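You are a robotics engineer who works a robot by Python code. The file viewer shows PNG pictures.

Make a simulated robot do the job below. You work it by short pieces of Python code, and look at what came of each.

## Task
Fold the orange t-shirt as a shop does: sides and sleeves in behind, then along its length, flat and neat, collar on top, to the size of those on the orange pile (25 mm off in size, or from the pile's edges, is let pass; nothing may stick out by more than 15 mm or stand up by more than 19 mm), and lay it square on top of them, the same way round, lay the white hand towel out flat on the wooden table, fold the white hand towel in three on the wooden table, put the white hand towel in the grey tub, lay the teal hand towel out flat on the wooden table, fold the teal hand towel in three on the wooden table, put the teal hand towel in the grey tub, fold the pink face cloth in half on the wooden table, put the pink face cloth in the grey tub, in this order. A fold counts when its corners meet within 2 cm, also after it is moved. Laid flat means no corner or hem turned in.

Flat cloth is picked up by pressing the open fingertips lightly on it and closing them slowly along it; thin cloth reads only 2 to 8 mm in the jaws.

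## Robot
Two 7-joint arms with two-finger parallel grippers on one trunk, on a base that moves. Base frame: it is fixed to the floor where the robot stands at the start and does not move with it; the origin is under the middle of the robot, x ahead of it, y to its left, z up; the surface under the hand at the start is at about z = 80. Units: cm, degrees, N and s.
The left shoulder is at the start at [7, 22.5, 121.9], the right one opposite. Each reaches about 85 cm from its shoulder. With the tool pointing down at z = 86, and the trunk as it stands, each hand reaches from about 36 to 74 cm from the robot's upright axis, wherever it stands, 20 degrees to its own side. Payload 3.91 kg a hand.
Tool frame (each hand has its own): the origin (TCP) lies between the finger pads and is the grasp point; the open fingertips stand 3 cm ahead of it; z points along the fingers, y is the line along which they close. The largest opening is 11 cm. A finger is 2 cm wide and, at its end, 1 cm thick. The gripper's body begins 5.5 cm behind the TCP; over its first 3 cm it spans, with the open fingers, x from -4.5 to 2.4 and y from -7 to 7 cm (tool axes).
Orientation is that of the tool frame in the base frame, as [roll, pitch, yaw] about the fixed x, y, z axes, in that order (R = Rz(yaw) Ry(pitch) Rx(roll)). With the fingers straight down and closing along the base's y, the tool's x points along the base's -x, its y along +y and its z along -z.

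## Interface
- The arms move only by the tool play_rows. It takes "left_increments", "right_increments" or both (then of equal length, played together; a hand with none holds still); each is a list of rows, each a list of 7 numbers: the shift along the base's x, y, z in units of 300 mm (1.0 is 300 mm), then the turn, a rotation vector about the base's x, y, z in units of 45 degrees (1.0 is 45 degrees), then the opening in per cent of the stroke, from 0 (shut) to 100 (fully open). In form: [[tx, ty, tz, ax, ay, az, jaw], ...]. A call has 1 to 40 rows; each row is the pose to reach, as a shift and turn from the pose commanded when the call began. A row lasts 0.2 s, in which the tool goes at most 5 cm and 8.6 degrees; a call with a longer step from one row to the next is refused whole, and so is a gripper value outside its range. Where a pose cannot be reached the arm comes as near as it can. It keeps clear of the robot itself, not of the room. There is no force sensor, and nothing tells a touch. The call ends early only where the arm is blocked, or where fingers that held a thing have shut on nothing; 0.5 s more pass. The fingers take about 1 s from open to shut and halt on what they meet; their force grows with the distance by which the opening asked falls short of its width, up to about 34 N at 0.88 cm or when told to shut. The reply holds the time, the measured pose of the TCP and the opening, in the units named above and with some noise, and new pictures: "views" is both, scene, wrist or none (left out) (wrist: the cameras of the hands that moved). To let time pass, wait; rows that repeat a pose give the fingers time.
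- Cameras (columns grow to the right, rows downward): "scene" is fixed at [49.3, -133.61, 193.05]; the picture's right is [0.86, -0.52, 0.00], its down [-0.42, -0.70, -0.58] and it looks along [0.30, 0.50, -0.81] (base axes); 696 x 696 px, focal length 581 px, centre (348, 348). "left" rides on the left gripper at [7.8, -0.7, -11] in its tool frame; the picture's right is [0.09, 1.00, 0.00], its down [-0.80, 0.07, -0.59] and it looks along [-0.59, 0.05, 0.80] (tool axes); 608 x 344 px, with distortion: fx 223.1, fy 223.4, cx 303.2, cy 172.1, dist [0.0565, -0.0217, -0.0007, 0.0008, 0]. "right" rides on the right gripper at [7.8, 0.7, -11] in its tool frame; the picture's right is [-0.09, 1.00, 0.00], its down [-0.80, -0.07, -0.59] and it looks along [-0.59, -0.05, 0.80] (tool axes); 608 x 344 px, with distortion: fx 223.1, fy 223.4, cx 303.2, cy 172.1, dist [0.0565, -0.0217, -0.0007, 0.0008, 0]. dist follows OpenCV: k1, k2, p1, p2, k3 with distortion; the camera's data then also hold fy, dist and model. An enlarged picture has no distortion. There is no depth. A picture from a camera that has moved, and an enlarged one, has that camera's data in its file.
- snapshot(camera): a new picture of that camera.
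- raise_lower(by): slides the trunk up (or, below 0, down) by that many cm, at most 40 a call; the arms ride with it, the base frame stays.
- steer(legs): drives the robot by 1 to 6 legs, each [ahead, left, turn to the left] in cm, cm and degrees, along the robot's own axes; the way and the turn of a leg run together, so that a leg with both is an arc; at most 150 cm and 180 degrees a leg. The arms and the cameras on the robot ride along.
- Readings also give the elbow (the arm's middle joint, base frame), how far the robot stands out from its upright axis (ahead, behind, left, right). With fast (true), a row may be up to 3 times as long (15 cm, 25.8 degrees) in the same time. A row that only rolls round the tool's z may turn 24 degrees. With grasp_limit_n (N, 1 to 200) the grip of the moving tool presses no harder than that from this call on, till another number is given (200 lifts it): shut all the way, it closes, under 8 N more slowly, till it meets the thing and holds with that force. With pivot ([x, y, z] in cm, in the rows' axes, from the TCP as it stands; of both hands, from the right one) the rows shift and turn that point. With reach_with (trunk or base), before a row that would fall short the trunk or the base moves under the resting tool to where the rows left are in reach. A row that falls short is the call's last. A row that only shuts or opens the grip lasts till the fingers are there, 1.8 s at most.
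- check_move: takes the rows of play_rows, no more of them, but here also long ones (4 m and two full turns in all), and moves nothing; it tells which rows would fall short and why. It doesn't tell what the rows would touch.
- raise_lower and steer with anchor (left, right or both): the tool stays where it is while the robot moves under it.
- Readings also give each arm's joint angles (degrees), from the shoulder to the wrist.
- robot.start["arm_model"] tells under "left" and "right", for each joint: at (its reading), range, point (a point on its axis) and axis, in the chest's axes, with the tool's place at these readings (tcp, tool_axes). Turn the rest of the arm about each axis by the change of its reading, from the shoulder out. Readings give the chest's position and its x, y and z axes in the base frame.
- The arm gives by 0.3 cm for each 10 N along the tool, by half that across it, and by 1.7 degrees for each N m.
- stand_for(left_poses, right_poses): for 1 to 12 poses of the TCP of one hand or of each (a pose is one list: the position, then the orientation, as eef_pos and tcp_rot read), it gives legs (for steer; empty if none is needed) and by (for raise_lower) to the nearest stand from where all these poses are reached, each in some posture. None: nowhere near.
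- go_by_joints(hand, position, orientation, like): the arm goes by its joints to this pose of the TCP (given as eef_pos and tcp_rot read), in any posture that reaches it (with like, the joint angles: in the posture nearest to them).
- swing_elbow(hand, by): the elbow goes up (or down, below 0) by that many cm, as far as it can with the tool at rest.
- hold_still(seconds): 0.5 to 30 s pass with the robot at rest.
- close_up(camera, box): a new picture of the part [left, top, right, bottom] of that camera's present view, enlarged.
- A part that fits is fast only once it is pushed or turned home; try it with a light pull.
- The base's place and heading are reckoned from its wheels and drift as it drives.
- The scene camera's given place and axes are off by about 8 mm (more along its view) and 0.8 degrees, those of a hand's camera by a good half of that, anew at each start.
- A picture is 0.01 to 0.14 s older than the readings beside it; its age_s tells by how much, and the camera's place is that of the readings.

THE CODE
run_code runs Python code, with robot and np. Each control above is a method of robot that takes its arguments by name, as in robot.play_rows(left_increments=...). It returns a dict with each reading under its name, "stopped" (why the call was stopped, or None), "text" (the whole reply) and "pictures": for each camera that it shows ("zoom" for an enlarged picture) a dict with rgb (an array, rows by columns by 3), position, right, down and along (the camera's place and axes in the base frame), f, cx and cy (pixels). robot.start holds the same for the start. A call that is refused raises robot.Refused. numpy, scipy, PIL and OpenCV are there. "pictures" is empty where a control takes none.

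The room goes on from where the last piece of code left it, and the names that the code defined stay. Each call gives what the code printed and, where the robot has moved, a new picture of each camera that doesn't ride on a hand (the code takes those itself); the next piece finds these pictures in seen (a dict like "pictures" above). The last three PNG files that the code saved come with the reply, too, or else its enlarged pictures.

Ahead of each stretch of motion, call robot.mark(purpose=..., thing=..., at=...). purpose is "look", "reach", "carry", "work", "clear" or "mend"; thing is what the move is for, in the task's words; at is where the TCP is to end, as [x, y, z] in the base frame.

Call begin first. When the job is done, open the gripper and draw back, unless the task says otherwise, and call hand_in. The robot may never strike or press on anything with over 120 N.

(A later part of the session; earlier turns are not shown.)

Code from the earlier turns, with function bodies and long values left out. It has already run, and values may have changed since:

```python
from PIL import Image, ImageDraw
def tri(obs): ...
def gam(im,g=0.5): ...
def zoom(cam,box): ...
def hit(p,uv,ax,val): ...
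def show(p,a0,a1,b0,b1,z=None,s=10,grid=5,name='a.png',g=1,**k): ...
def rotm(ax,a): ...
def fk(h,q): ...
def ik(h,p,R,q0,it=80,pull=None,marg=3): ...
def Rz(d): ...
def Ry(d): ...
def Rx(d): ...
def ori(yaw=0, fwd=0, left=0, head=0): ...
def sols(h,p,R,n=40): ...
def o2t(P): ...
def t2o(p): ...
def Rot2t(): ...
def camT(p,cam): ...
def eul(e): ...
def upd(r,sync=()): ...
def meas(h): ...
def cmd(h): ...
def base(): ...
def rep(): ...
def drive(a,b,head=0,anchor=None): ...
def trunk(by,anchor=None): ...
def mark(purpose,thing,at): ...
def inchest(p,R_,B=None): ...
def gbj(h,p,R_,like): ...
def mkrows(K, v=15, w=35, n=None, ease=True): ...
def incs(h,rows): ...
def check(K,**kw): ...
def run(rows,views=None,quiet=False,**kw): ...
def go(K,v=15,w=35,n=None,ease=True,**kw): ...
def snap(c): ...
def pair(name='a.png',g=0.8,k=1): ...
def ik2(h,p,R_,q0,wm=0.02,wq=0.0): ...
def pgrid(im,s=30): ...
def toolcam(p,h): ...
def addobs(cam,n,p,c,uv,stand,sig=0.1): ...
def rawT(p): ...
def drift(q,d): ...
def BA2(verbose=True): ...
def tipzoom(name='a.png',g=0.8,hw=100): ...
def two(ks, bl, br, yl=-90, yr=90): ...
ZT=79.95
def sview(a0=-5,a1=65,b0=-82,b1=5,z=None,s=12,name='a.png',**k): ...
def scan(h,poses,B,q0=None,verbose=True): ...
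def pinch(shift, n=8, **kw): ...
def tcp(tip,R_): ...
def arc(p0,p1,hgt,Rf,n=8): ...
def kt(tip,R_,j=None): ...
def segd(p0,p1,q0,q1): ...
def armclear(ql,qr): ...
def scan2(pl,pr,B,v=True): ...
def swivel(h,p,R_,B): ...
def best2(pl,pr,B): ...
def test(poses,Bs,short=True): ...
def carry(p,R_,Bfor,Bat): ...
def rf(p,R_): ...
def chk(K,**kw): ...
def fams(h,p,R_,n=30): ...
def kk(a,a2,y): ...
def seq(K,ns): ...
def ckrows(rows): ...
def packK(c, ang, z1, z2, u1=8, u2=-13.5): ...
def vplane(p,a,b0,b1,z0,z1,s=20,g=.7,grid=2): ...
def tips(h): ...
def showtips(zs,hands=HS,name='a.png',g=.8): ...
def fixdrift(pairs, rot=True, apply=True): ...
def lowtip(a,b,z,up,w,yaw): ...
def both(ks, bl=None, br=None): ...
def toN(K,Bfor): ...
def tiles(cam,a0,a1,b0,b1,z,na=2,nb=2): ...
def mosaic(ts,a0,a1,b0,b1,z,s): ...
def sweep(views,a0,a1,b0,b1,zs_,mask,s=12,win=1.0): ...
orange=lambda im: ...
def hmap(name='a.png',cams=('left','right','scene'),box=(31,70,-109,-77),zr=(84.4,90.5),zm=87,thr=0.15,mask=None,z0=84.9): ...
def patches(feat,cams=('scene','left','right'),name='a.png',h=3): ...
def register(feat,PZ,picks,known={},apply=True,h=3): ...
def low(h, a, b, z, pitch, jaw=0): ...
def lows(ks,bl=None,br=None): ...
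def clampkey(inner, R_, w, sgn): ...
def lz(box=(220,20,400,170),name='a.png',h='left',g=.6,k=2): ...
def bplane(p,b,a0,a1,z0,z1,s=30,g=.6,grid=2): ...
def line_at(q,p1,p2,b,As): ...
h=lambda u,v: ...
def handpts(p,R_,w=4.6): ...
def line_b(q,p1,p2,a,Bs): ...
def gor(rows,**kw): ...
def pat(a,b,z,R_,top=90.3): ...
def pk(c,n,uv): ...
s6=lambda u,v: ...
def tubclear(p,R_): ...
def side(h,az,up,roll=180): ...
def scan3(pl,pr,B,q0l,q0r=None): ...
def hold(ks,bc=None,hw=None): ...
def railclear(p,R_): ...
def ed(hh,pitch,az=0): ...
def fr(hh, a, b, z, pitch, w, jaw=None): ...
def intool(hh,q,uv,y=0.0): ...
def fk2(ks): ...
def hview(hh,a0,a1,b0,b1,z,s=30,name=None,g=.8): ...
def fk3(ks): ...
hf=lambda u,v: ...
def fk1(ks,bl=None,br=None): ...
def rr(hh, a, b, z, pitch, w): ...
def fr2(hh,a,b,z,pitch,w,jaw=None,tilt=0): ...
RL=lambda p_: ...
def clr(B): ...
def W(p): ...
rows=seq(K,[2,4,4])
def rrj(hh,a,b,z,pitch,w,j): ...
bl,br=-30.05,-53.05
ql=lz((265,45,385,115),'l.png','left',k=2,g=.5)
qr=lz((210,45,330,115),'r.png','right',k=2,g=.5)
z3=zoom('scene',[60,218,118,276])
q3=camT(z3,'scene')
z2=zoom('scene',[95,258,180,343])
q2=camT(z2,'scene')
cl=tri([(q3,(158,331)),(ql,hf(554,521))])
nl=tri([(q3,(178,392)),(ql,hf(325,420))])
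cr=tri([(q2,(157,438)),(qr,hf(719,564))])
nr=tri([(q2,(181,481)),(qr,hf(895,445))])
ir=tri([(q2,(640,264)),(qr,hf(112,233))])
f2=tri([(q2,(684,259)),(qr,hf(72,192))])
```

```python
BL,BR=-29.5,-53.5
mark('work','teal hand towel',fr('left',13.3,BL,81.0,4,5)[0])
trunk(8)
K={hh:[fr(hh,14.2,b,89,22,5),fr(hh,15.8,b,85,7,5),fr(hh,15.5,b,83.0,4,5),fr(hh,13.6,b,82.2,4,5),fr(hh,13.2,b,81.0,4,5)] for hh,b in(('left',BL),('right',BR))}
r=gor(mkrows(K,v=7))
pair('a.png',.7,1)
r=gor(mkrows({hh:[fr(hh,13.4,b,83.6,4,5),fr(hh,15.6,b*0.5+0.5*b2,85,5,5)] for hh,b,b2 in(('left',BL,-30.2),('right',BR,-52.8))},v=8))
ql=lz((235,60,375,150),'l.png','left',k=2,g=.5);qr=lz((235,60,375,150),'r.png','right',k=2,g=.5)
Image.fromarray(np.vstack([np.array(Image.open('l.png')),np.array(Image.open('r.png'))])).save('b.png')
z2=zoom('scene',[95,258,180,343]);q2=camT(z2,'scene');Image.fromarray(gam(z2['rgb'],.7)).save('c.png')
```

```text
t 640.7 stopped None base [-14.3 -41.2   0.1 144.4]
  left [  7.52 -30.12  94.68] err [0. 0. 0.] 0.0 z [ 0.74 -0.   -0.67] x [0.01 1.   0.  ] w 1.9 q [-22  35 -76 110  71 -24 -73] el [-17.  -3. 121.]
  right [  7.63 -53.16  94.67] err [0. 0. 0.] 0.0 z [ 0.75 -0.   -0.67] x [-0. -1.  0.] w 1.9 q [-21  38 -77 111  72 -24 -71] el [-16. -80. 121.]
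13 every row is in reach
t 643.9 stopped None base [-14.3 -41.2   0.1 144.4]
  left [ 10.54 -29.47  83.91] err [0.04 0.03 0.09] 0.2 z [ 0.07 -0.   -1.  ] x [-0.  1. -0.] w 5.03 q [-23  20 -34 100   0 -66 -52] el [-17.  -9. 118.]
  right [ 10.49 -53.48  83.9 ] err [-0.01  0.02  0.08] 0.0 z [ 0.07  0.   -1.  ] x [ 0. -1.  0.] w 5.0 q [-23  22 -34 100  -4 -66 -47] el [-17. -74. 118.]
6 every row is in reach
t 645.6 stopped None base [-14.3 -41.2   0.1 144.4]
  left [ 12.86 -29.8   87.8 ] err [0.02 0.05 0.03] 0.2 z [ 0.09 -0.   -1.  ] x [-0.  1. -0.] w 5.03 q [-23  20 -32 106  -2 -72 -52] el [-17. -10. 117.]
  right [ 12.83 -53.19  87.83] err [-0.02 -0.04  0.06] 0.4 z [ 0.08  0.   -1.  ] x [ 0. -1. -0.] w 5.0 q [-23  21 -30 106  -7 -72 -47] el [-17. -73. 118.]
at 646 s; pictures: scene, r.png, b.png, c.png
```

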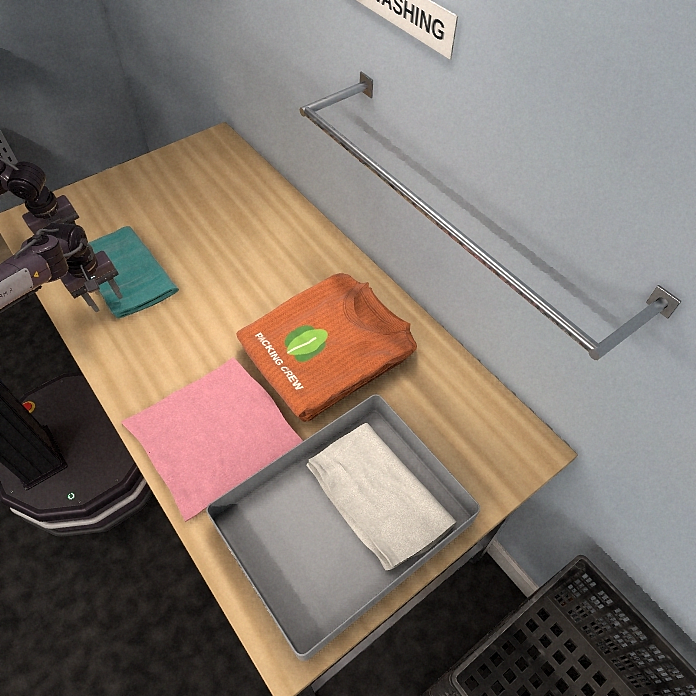

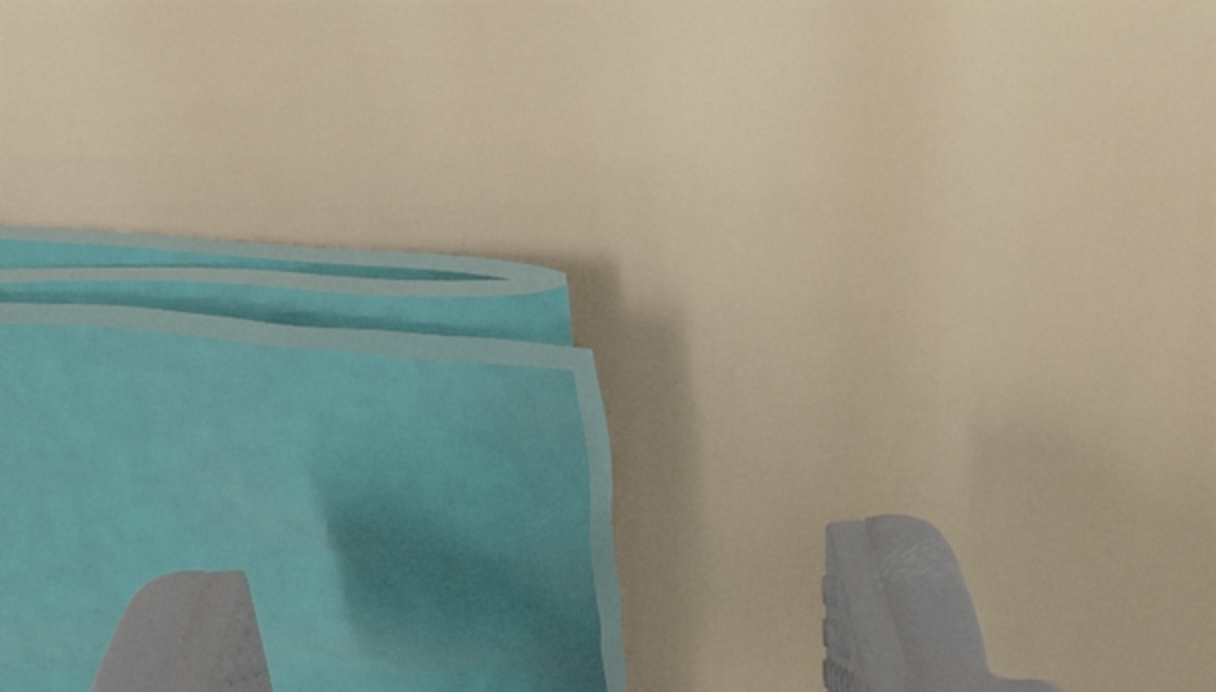

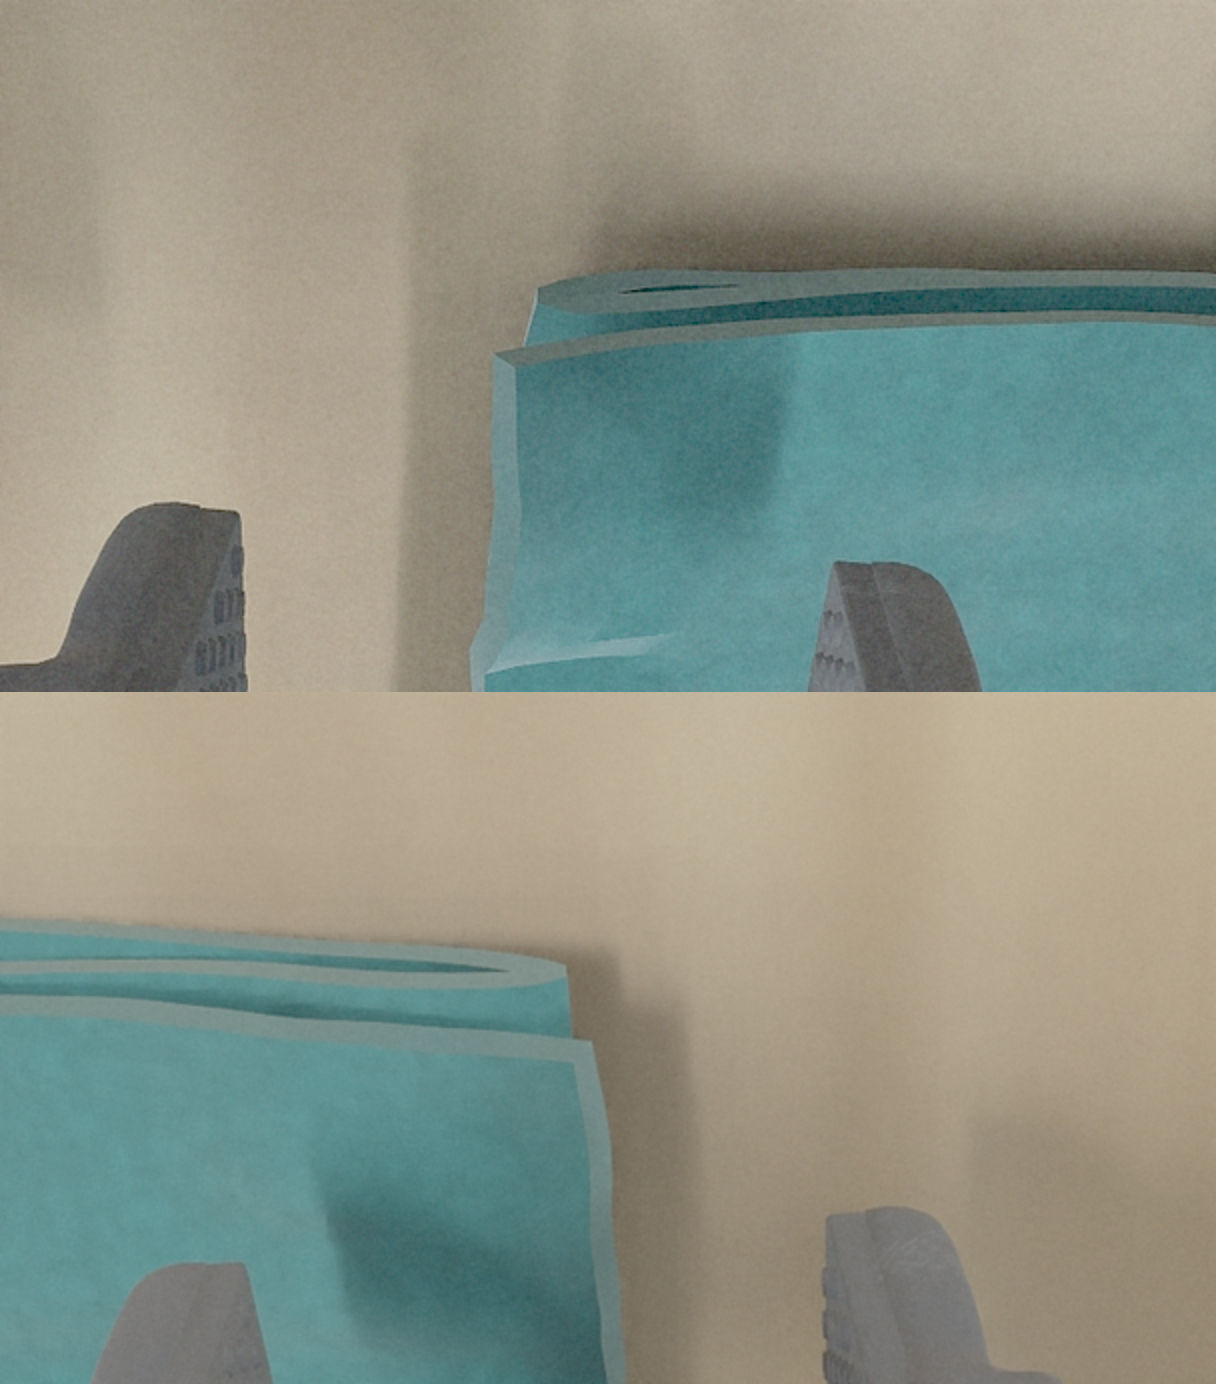

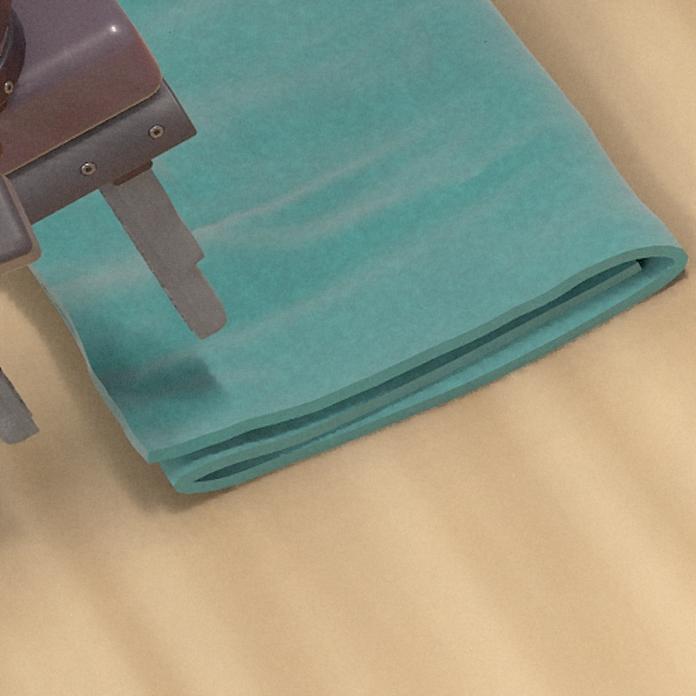

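```python
cr=tri([(q2,(148,457)),(qr,hf(583,358))]);nr=tri([(q2,(183,484)),(qr,hf(540,280))]);print(cr,nr,np.linalg.norm(cr[0]-nr[0]))
BL,BR=-30.2,-52.8
mark('reach','teal hand towel',fr('left',16.0,BL,80.87,5,5)[0])
r=gor(mkrows({hh:[fr(hh,16.0,b,83,5,5),fr(hh,16.0,b,80.87,5,5)] for hh,b in(('left',BL),('right',BR))},v=6))
mark('carry','teal hand towel',fr('left',0.6,BL,80.9,55,5)[0])
B=base();drive(B[0]-11.7,B[1],B[2])
I1=hview('left',-5,22,-38,-23,ZT,s=28);I2=hview('right',-5,22,-59,-44,ZT,s=28)
Image.fromarray(np.hstack([np.array(I1),np.array(I2)])).save('a.png')
pair('b.png',.7,1)
```

```text
(array([ 12.761238  , -55.04541684,  82.82064499]), [0.03, 0.03]) (array([ 13.26399532, -55.35116187,  81.46544661]), [0.02, 0.02]) 1.4774327685555861
6 every row is in reach
t 647.2 stopped None base [-14.3 -41.2   0.1 144.4]
  left [ 13.32 -30.15  83.78] err [0.07 0.05 0.14] 0.3 z [ 0.09 -0.01 -1.  ] x [-0.    1.   -0.01] w 5.03 q [-19  18 -34  96  -1 -66 -51] el [-15. -10. 117.]
  right [ 13.22 -52.81  83.8 ] err [-0.02 -0.01  0.16] 0.3 z [ 0.08  0.   -1.  ] x [ 0. -1. -0.] w 5.03 q [-19  20 -33  97  -6 -66 -47] el [-15. -73. 117.]
t 651.5 stopped None base [-25.7 -41.3   0.4 144.4]
  left [  1.78 -30.1   83.8 ] err [0. 0. 0.] 0.0 z [ 0.09 -0.   -1.  ] x [-0.01  1.   -0.01] w 5.07 q [-19  18 -34  96  -1 -66 -51] el [-27. -10. 117.]
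  right [  1.69 -52.77  83.8 ] err [0. 0. 0.] 0.0 z [ 0.09  0.   -1.  ] x [ 0. -1. -0.] w 5.03 q [-19  20 -33  97  -6 -66 -47] el [-26. -73. 117.]
at 651 s; pictures: scene, a.png, b.png
```

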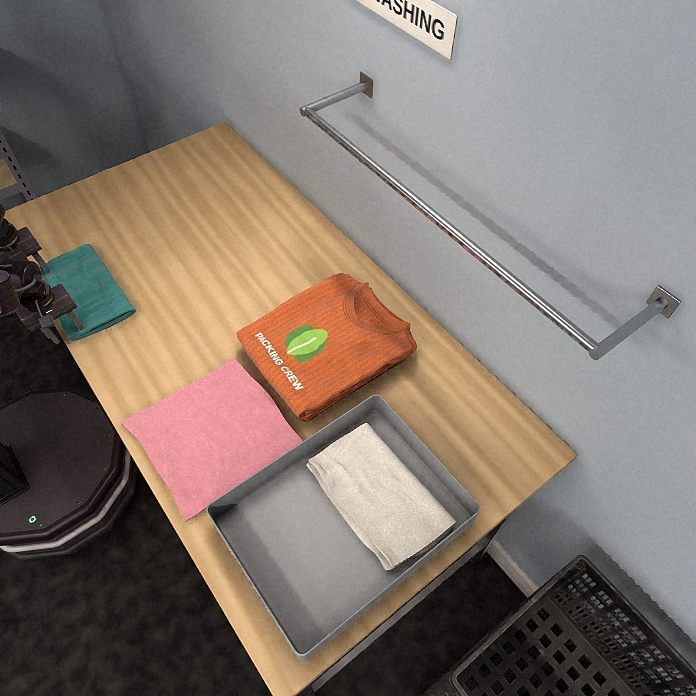

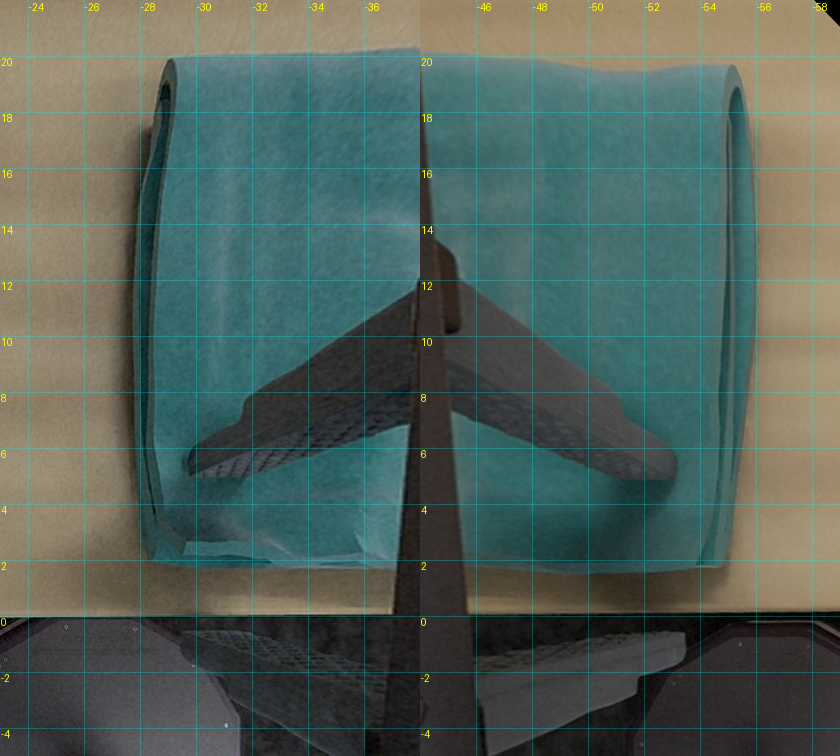

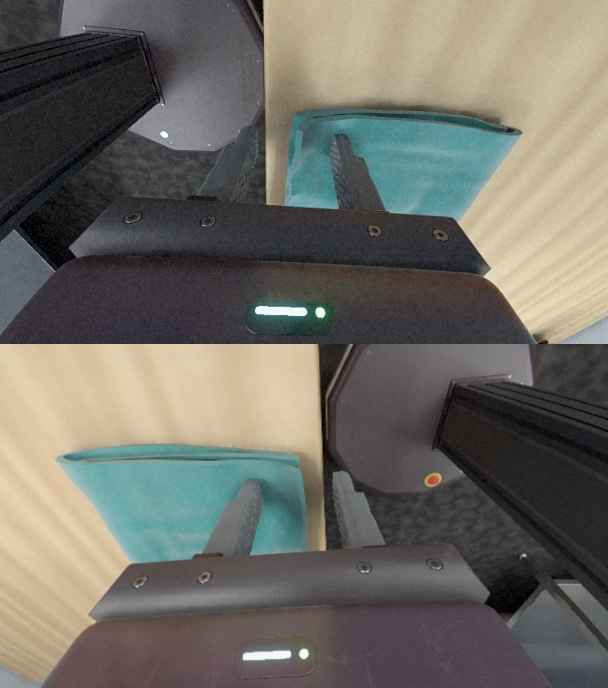

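```python
BL,BR=-30.15,-52.8
mark('reach','teal hand towel',rr('left',-0.15,BL,80.3,55,0.9)[0])
K={hh:[fr(hh,3.5,b,80.92,25,5),fr(hh,2.0,b,80.89,42,5),fr(hh,0.45,b,80.87,55,5),rr(hh,-0.9,b,79.3,55,4.4),rr(hh,-0.2,b,80.25,55,3.2),rrj(hh,-0.15,b,80.3,55,0.9,0),rrj(hh,-0.15,b,80.3,55,0.9,0)] for hh,b in(('left',BL),('right',BR))}
r=gor(seq(K,[4,3,3,2,1,3,1]))
pair('b.png',.7,2)
z2=zoom('scene',[40,285,125,370]);Image.fromarray(gam(z2['rgb'],.7)).save('c.png')
```

```text
17 every row is in reach
t 655.2 stopped None base [-25.7 -41.3   0.4 144.4]
  left [ -2.26 -30.2   82.57] err [ 0.08 -0.05  0.18] 0.5 z [ 0.82  0.   -0.57] x [-0.  1. -0.] w 0.88 q [-19  21 -69  74  61  -7 -54] el [-28. -10. 117.]
  right [ -2.28 -52.79  82.54] err [0.07 0.01 0.15] 0.6 z [ 0.83  0.   -0.56] x [ 0. -1.  0.] w 0.85 q [-19  22 -71  74  62  -8 -53] el [-27. -73. 117.]
at 655 s; pictures: scene, b.png, c.png
```

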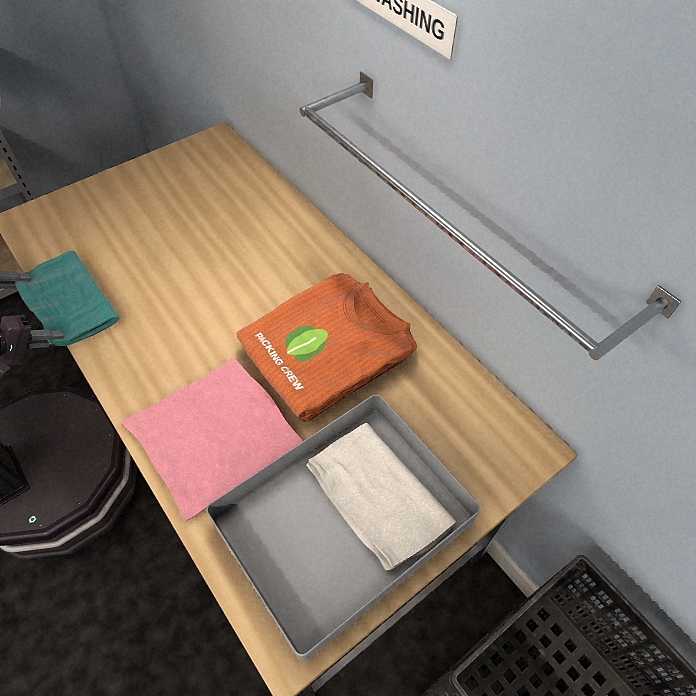

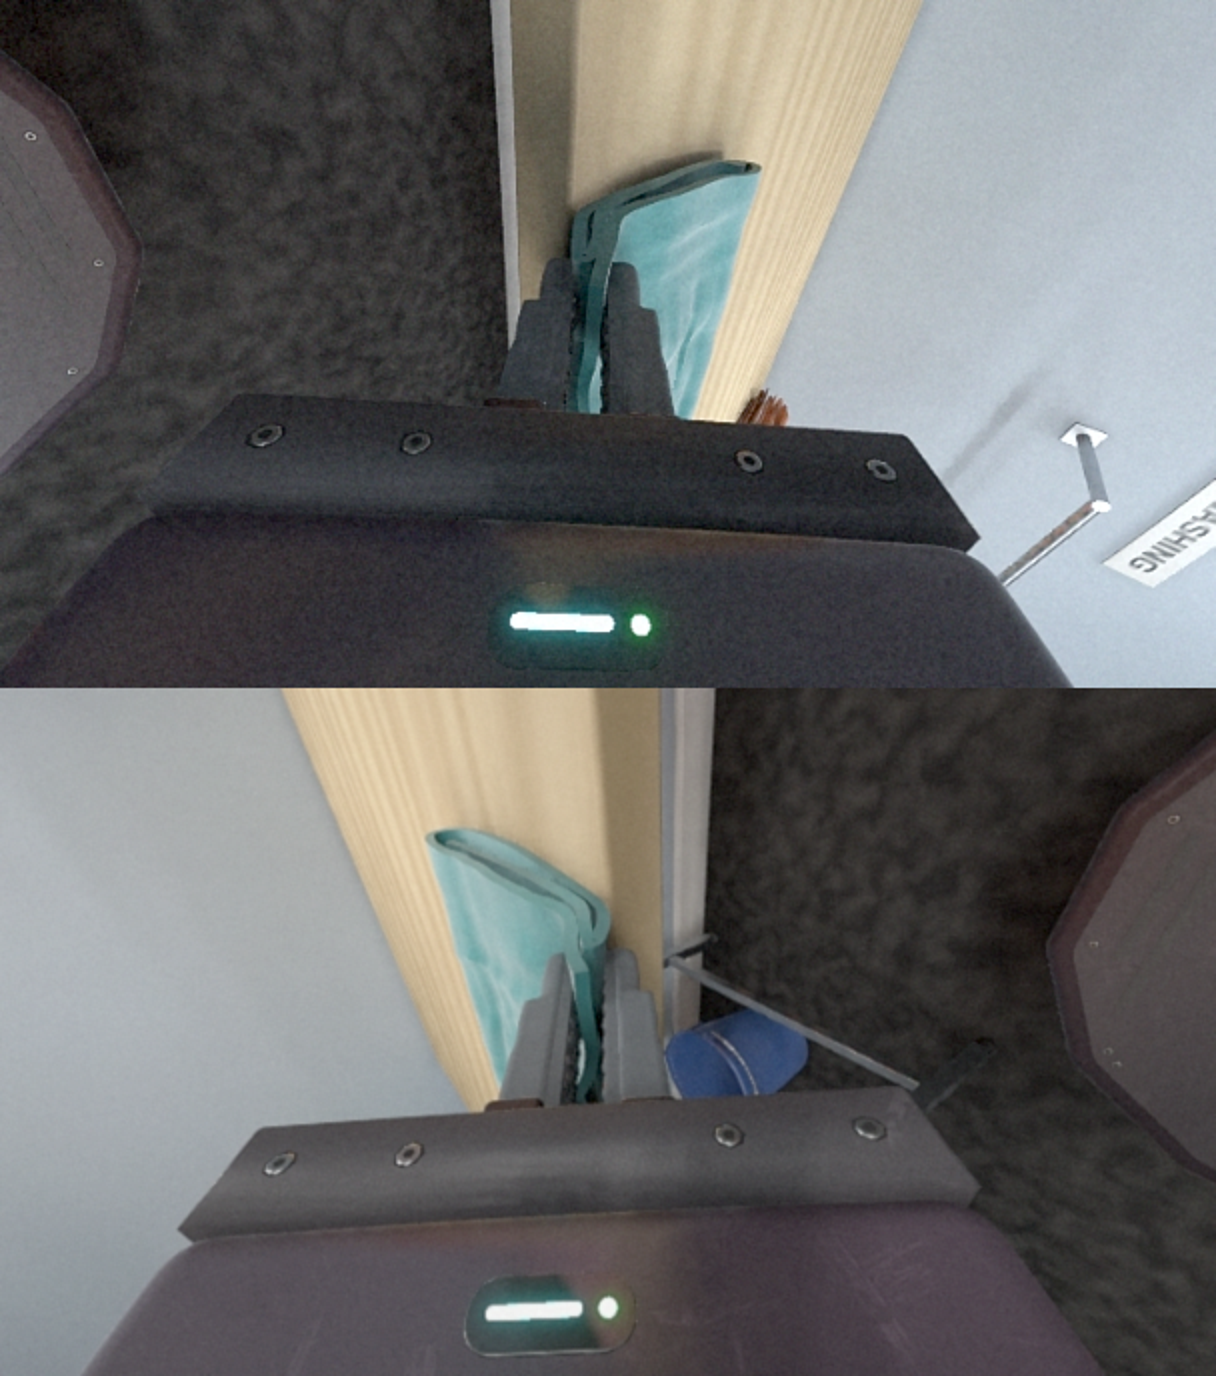

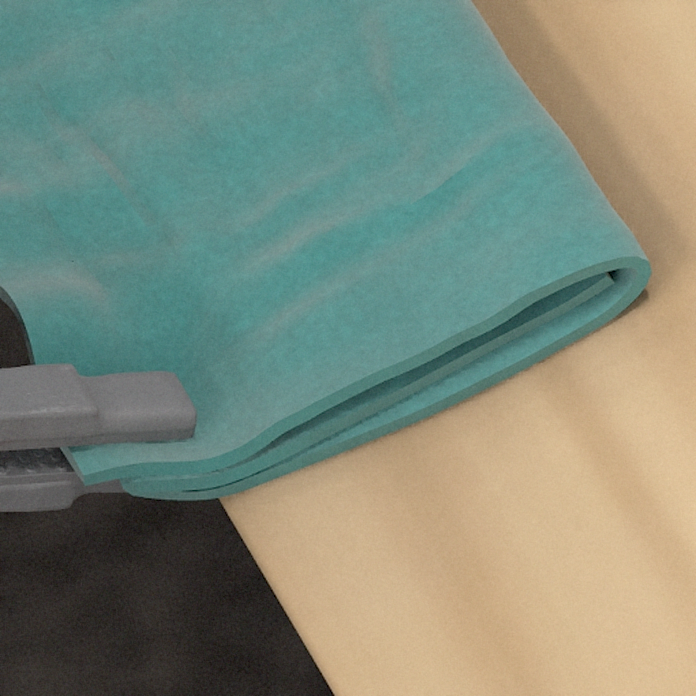

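```python
mark('carry','teal hand towel',(13.4,-116.4,85))
r=gor(mkrows(fk1([(1.9,86,50),(6.8,92.5,38),(13,97.8,28),(20,105.5,22)]),v=13),quiet=True)
r=drive(-25.7,-128.0,0)
I1=hview('left',3,53,-118,-106,87.3,s=22);I2=hview('right',3,53,-150,-138,87.3,s=22)
Image.fromarray(np.hstack([np.array(i) for i in(I1,I2)])).save('a.png')
pair('b.png',.7,2)
```

```text
16 every row is in reach
t 664.4 stopped None base [ -26.  -127.9    0.4  144.4]
  left [  19.13 -117.19  108.25] err [0. 0. 0.] 0.0 z [ 0.38 -0.   -0.93] x [0. 1. 0.] w 0.82 q [  1  16 -35 118  26 -92 -79] el [-16. -98. 115.]
  right [  19.08 -139.83  108.22] err [0. 0. 0.] 0.0 z [ 0.38  0.   -0.93] x [ 0. -1. -0.] w 0.78 q [ -2  15 -30 120  18 -92 -75] el [ -18. -158.  115.]
at 665 s; pictures: scene, a.png, b.png
```

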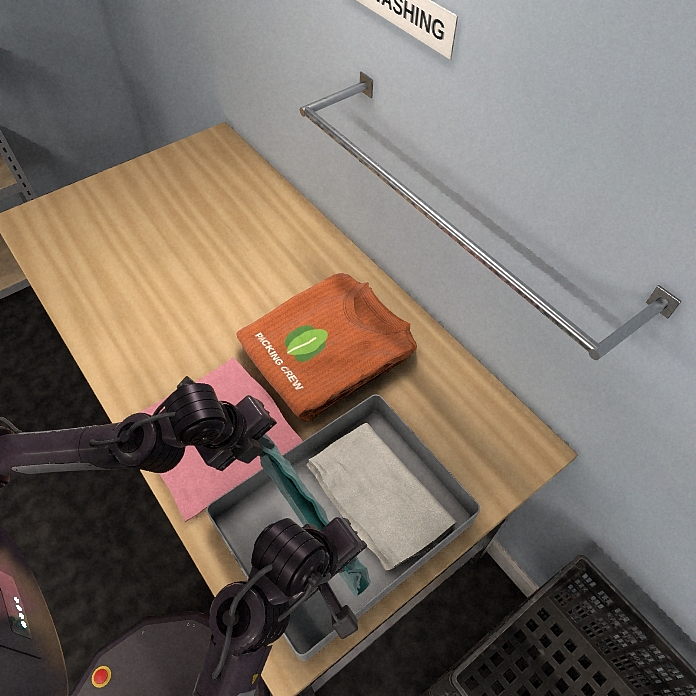

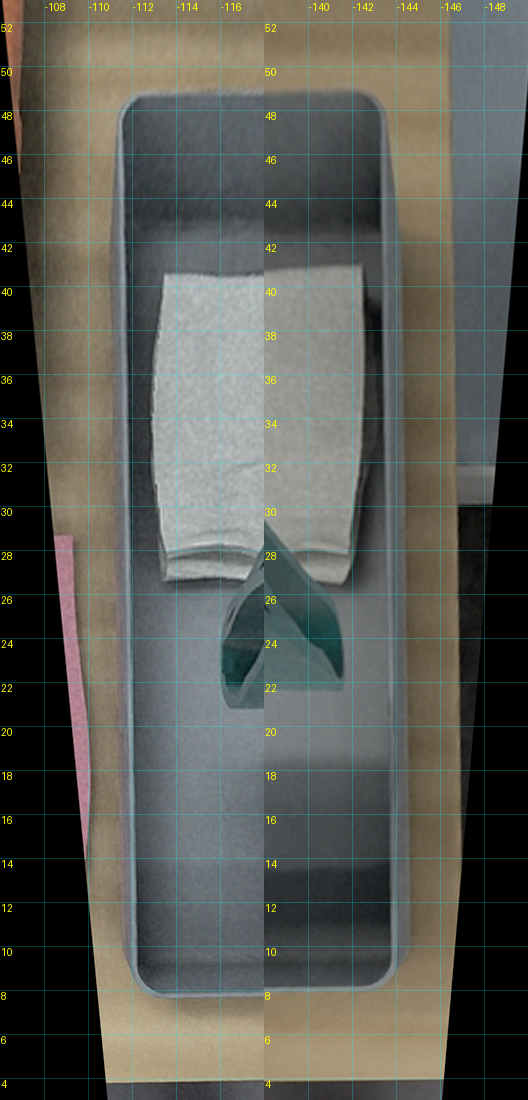

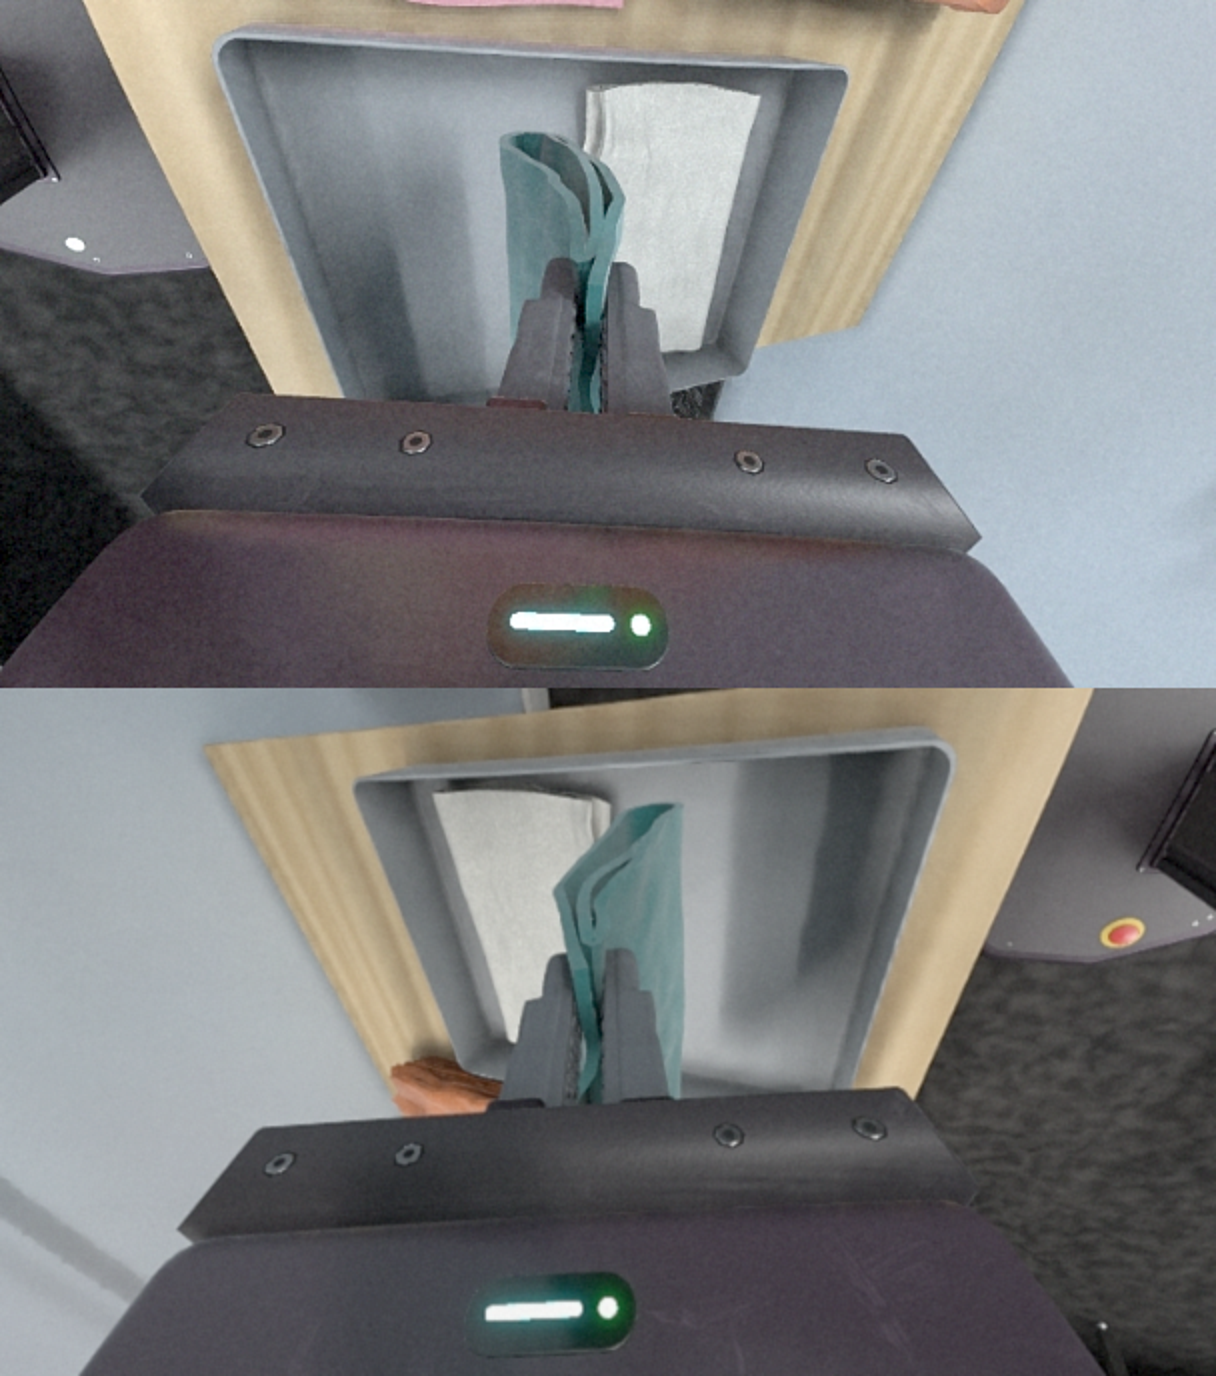

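```python
fixdrift([((46,-111.55),(45.65,-112.2)),((10,-112.1),(9.5,-112.5)),((46,-143.4),(45.65,-143.55)),((10,-143.85),(9.35,-143.85))]);rep()
from matplotlib.path import Path as MP
def wallclear(p,R_,j,s):
    w=max(j*0.11,0.9)/2;prof=np.array([(w,3),(w+1,3),(w+1.3,0.5),(w+1.7,0.5),(w+2.2,-5.5),(7,-5.5),(7,-8.5),(5,-9),(5,-25),(0,-25)])
    Q=np.array([p-s*R_[:,1]*y+R_[:,2]*z for y,z in prof])[:,[0,2]]
    def d(X):
        A,Bq=Q[:-1],Q[1:];t=np.clip(((X-A)*(Bq-A)).sum(1)/((Bq-A)**2).sum(1),0,1);return np.linalg.norm(A+(Bq-A)*t[:,None]-X,axis=1).min()*(-1 if MP(Q).contains_point(X) else 1)
    return round(min(d(np.array(X)) for X in((7.2,87.4),(7.75,87.4),(7.75,84),(7.2,85))),1)
BL,BR=-116.45,-139.1
K=fk1([(24.2,100,22),(24.6,95.2,24),(21.6,90.9,27),(17.8,86.5,25),(15.3,83.5,21),(14.3,82.3,18)])
rows=mkrows(K,v=10);print([wallclear(*k,1) for k in rows['left']]);ckrows(rows)
for k in [fr('left',14.7,BL,82.6,14,2.0),fr('left',13.2,BL,82.8,6,2.0),fr('left',12.2,BL,82.8,2,1.6)]: print(wallclear(*k,1))
```

```text
[[-0.35, -0.65], [-0.5, -0.4], [-0.35, -0.15], [-0.65, 0.0]]
drift step [-0.21 -0.29 -0.21]
DR [ 0.55 -3.71 -2.31]
t 664.4 stopped None base [ -26.4 -128.     0.2  144.4]
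  left [  18.71 -117.46  108.25] err [0. 0. 0.] 0.0 z [ 0.38 -0.   -0.93] x [0.01 1.   0.  ] w 0.82 q [  1  16 -35 118  26 -92 -79] el [-17. -98. 115.]
  right [  18.57 -140.1   108.22] err [0. 0. 0.] 0.0 z [ 0.38  0.   -0.93] x [-0. -1. -0.] w 0.78 q [ -2  15 -30 120  18 -92 -75] el [ -18. -158.  115.]
Traceback (most recent call last):
  File "code263", line 2, in <module>
    from matplotlib.path import Path as MP
ModuleNotFoundError: No module named 'matplotlib'
at 665 s; pictures: none, as the robot has not moved
```

```python
import cv2
def wallclear(p,R_,j,s):
    w=max(j*0.11,0.9)/2;prof=np.array([(w,3),(w+1,3),(w+1.3,0.5),(w+1.7,0.5),(w+2.2,-5.5),(7,-5.5),(7,-8.5),(5,-9),(5,-25),(0,-25)])
    Q=np.array([p-s*R_[:,1]*y+R_[:,2]*z for y,z in prof])[:,[0,2]].astype(np.float32).reshape(-1,1,2)
    return round(min(-cv2.pointPolygonTest(Q,X,True) for X in((7.2,87.4),(7.75,87.4),(7.75,84.),(7.2,85.))),1)
BL,BR=-116.45,-139.1
K=fk1([(24.2,100,22),(24.6,95.2,24),(21.6,90.9,27),(17.8,86.5,25),(15.3,83.5,21),(14.3,82.3,18)])
rows=mkrows(K,v=10);print([wallclear(*k,1) for k in rows['left']]);ckrows(rows)
for k in [fr('left',14.7,BL,82.6,14,2.0),fr('left',13.2,BL,82.8,6,2.0),fr('left',12.2,BL,82.8,2,1.6)]: print(wallclear(*k,1))
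```

```text
[20.5, 20.5, 20.3, 19.9, 18.7, 16.9, 15.1, 13.4, 11.3, 9.2, 7.4, 5.8, 4.3, 3.0, 2.2, 1.7, 1.5]
17 every row is in reach
1.6
1.0
0.8
at 665 s; pictures: scene
```

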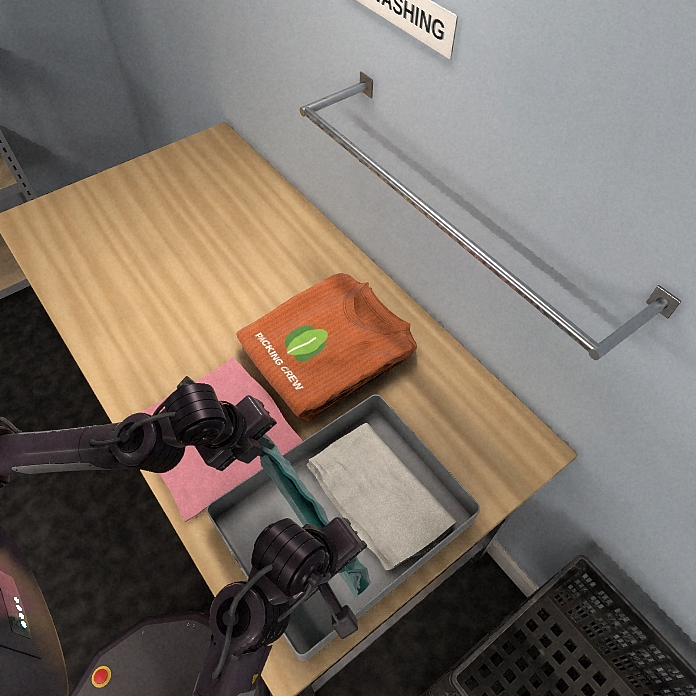

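```python
K=fk1([(24.2,100,22),(24.6,95.2,24),(21.6,90.9,27),(17.8,86.5,26),(15.6,83.7,24),(14.7,82.5,22)])
rows=mkrows(K,v=10);print([wallclear(*k,1) for k in rows['left']][-4:]);r=gor(rows)
sview(5,52,-148,-108,z=81.8,s=22,name='a.png',grid=2,g=.7)
pair('b.png',.6,2)
```

```text
[2.9, 1.9, 1.4, 1.1]
17 every row is in reach
t 668.6 stopped None base [ -26.4 -128.     0.2  144.4]
  left [  13.53 -116.35   85.38] err [-0.05  0.1   0.1 ] 0.4 z [ 0.38 -0.   -0.92] x [ 0.  1. -0.] w 0.82 q [-15   5 -25  90  18 -52 -81] el [ -25. -104.  115.]
  right [  13.58 -138.91   85.37] err [0.01 0.19 0.09] 0.2 z [ 0.38 -0.   -0.93] x [-0. -1.  0.] w 0.78 q [-12  10 -32  89  16 -54 -72] el [ -23. -155.  115.]
at 669 s; pictures: scene, a.png, b.png
```

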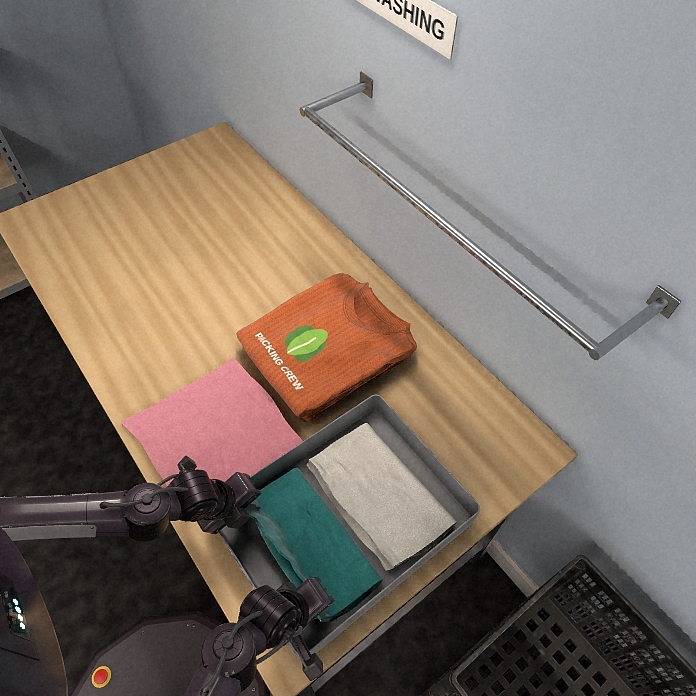

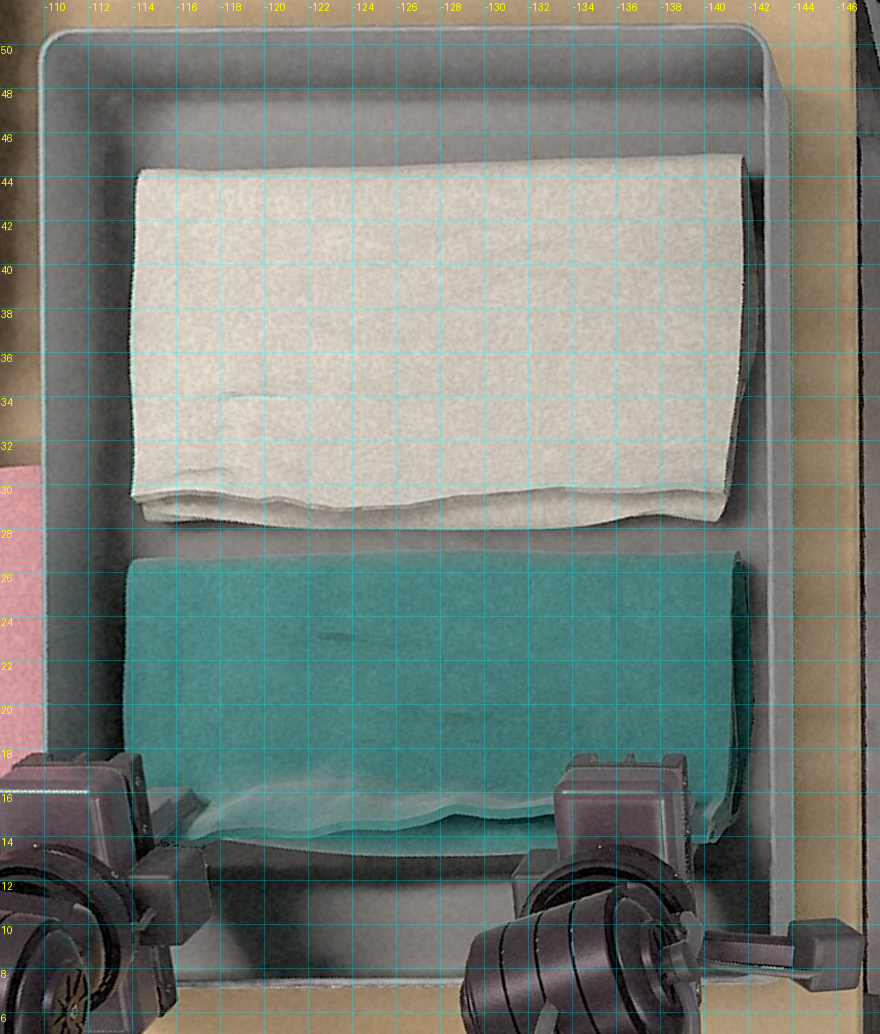

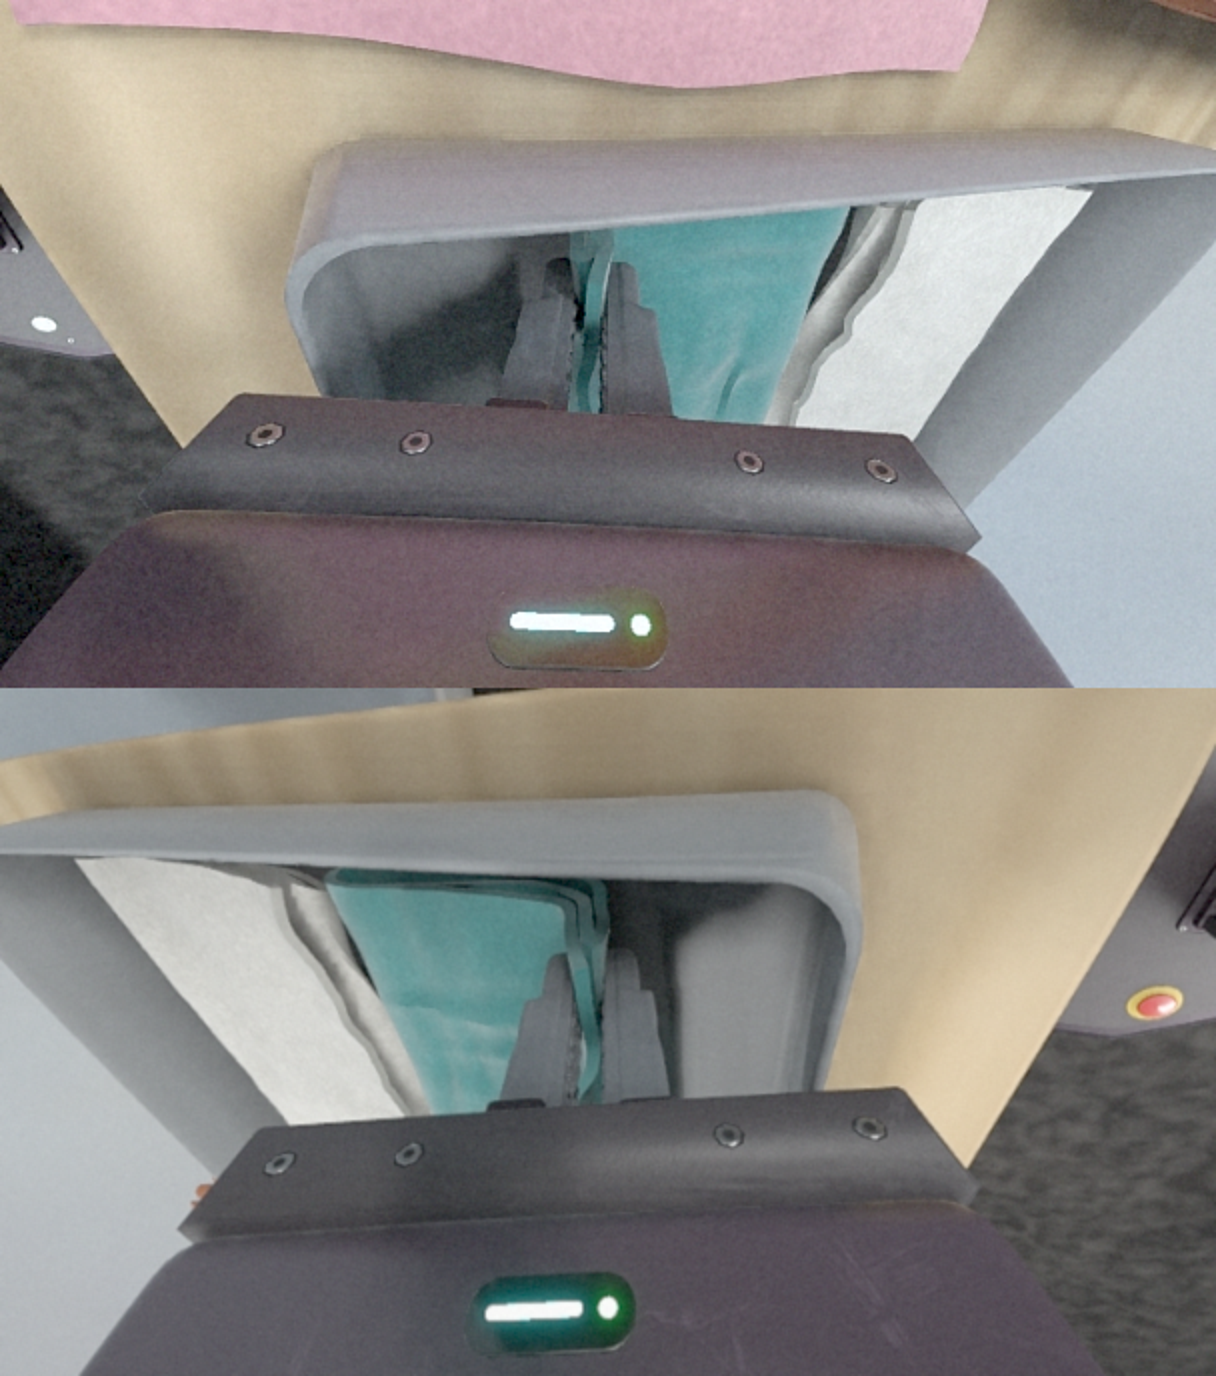

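```python
mark('clear','teal hand towel',(14,BL,91))
K={hh:[fr(hh,15.3,b,82.4,18,1.7),fr(hh,15.0,b,82.2,9,3.2),fr(hh,14.6,b,82.6,5,3.2),fr(hh,14.4,b,86.8,5,3.0)] for hh,b in(('left',BL),('right',BR))}
rows=seq(K,[2,3,1,4]);print([wallclear(*k,1) for k in rows['left']])
if min(wallclear(*k,1) for k in rows['left'])>0.5: r=gor(rows)
ql=lz((235,60,375,150),'l.png','left',k=2,g=.45);qr=lz((235,60,375,150),'r.png','right',k=2,g=.45)
Image.fromarray(np.vstack([np.array(Image.open('l.png')),np.array(Image.open('r.png'))])).save('b.png')
sview(5,32,-148,-108,z=81.8,s=28,name='a.png',grid=2,g=.6)
```

```text
[1.2, 1.2, 1.6, 1.4, 1.1, 1.3, 1.4, 1.6, 1.8, 2.3]
10 every row is in reach
t 671.6 stopped None base [ -26.4 -128.     0.2  144.4]
  left [  12.59 -116.34   89.65] err [-0.06  0.11 -0.01] 0.1 z [ 0.09 -0.   -1.  ] x [ 0.  1. -0.] w 3.09 q [-10   3 -22  95  15 -78 -83] el [ -23. -105.  115.]
  right [  12.74 -138.92   89.68] err [0.1  0.18 0.02] 0.2 z [ 0.09  0.   -1.  ] x [ 0. -1.  0.] w 3.2 q [ -9   5 -23  94   6 -79 -72] el [ -22. -153.  115.]
at 672 s; pictures: scene, r.png, b.png, a.png
```

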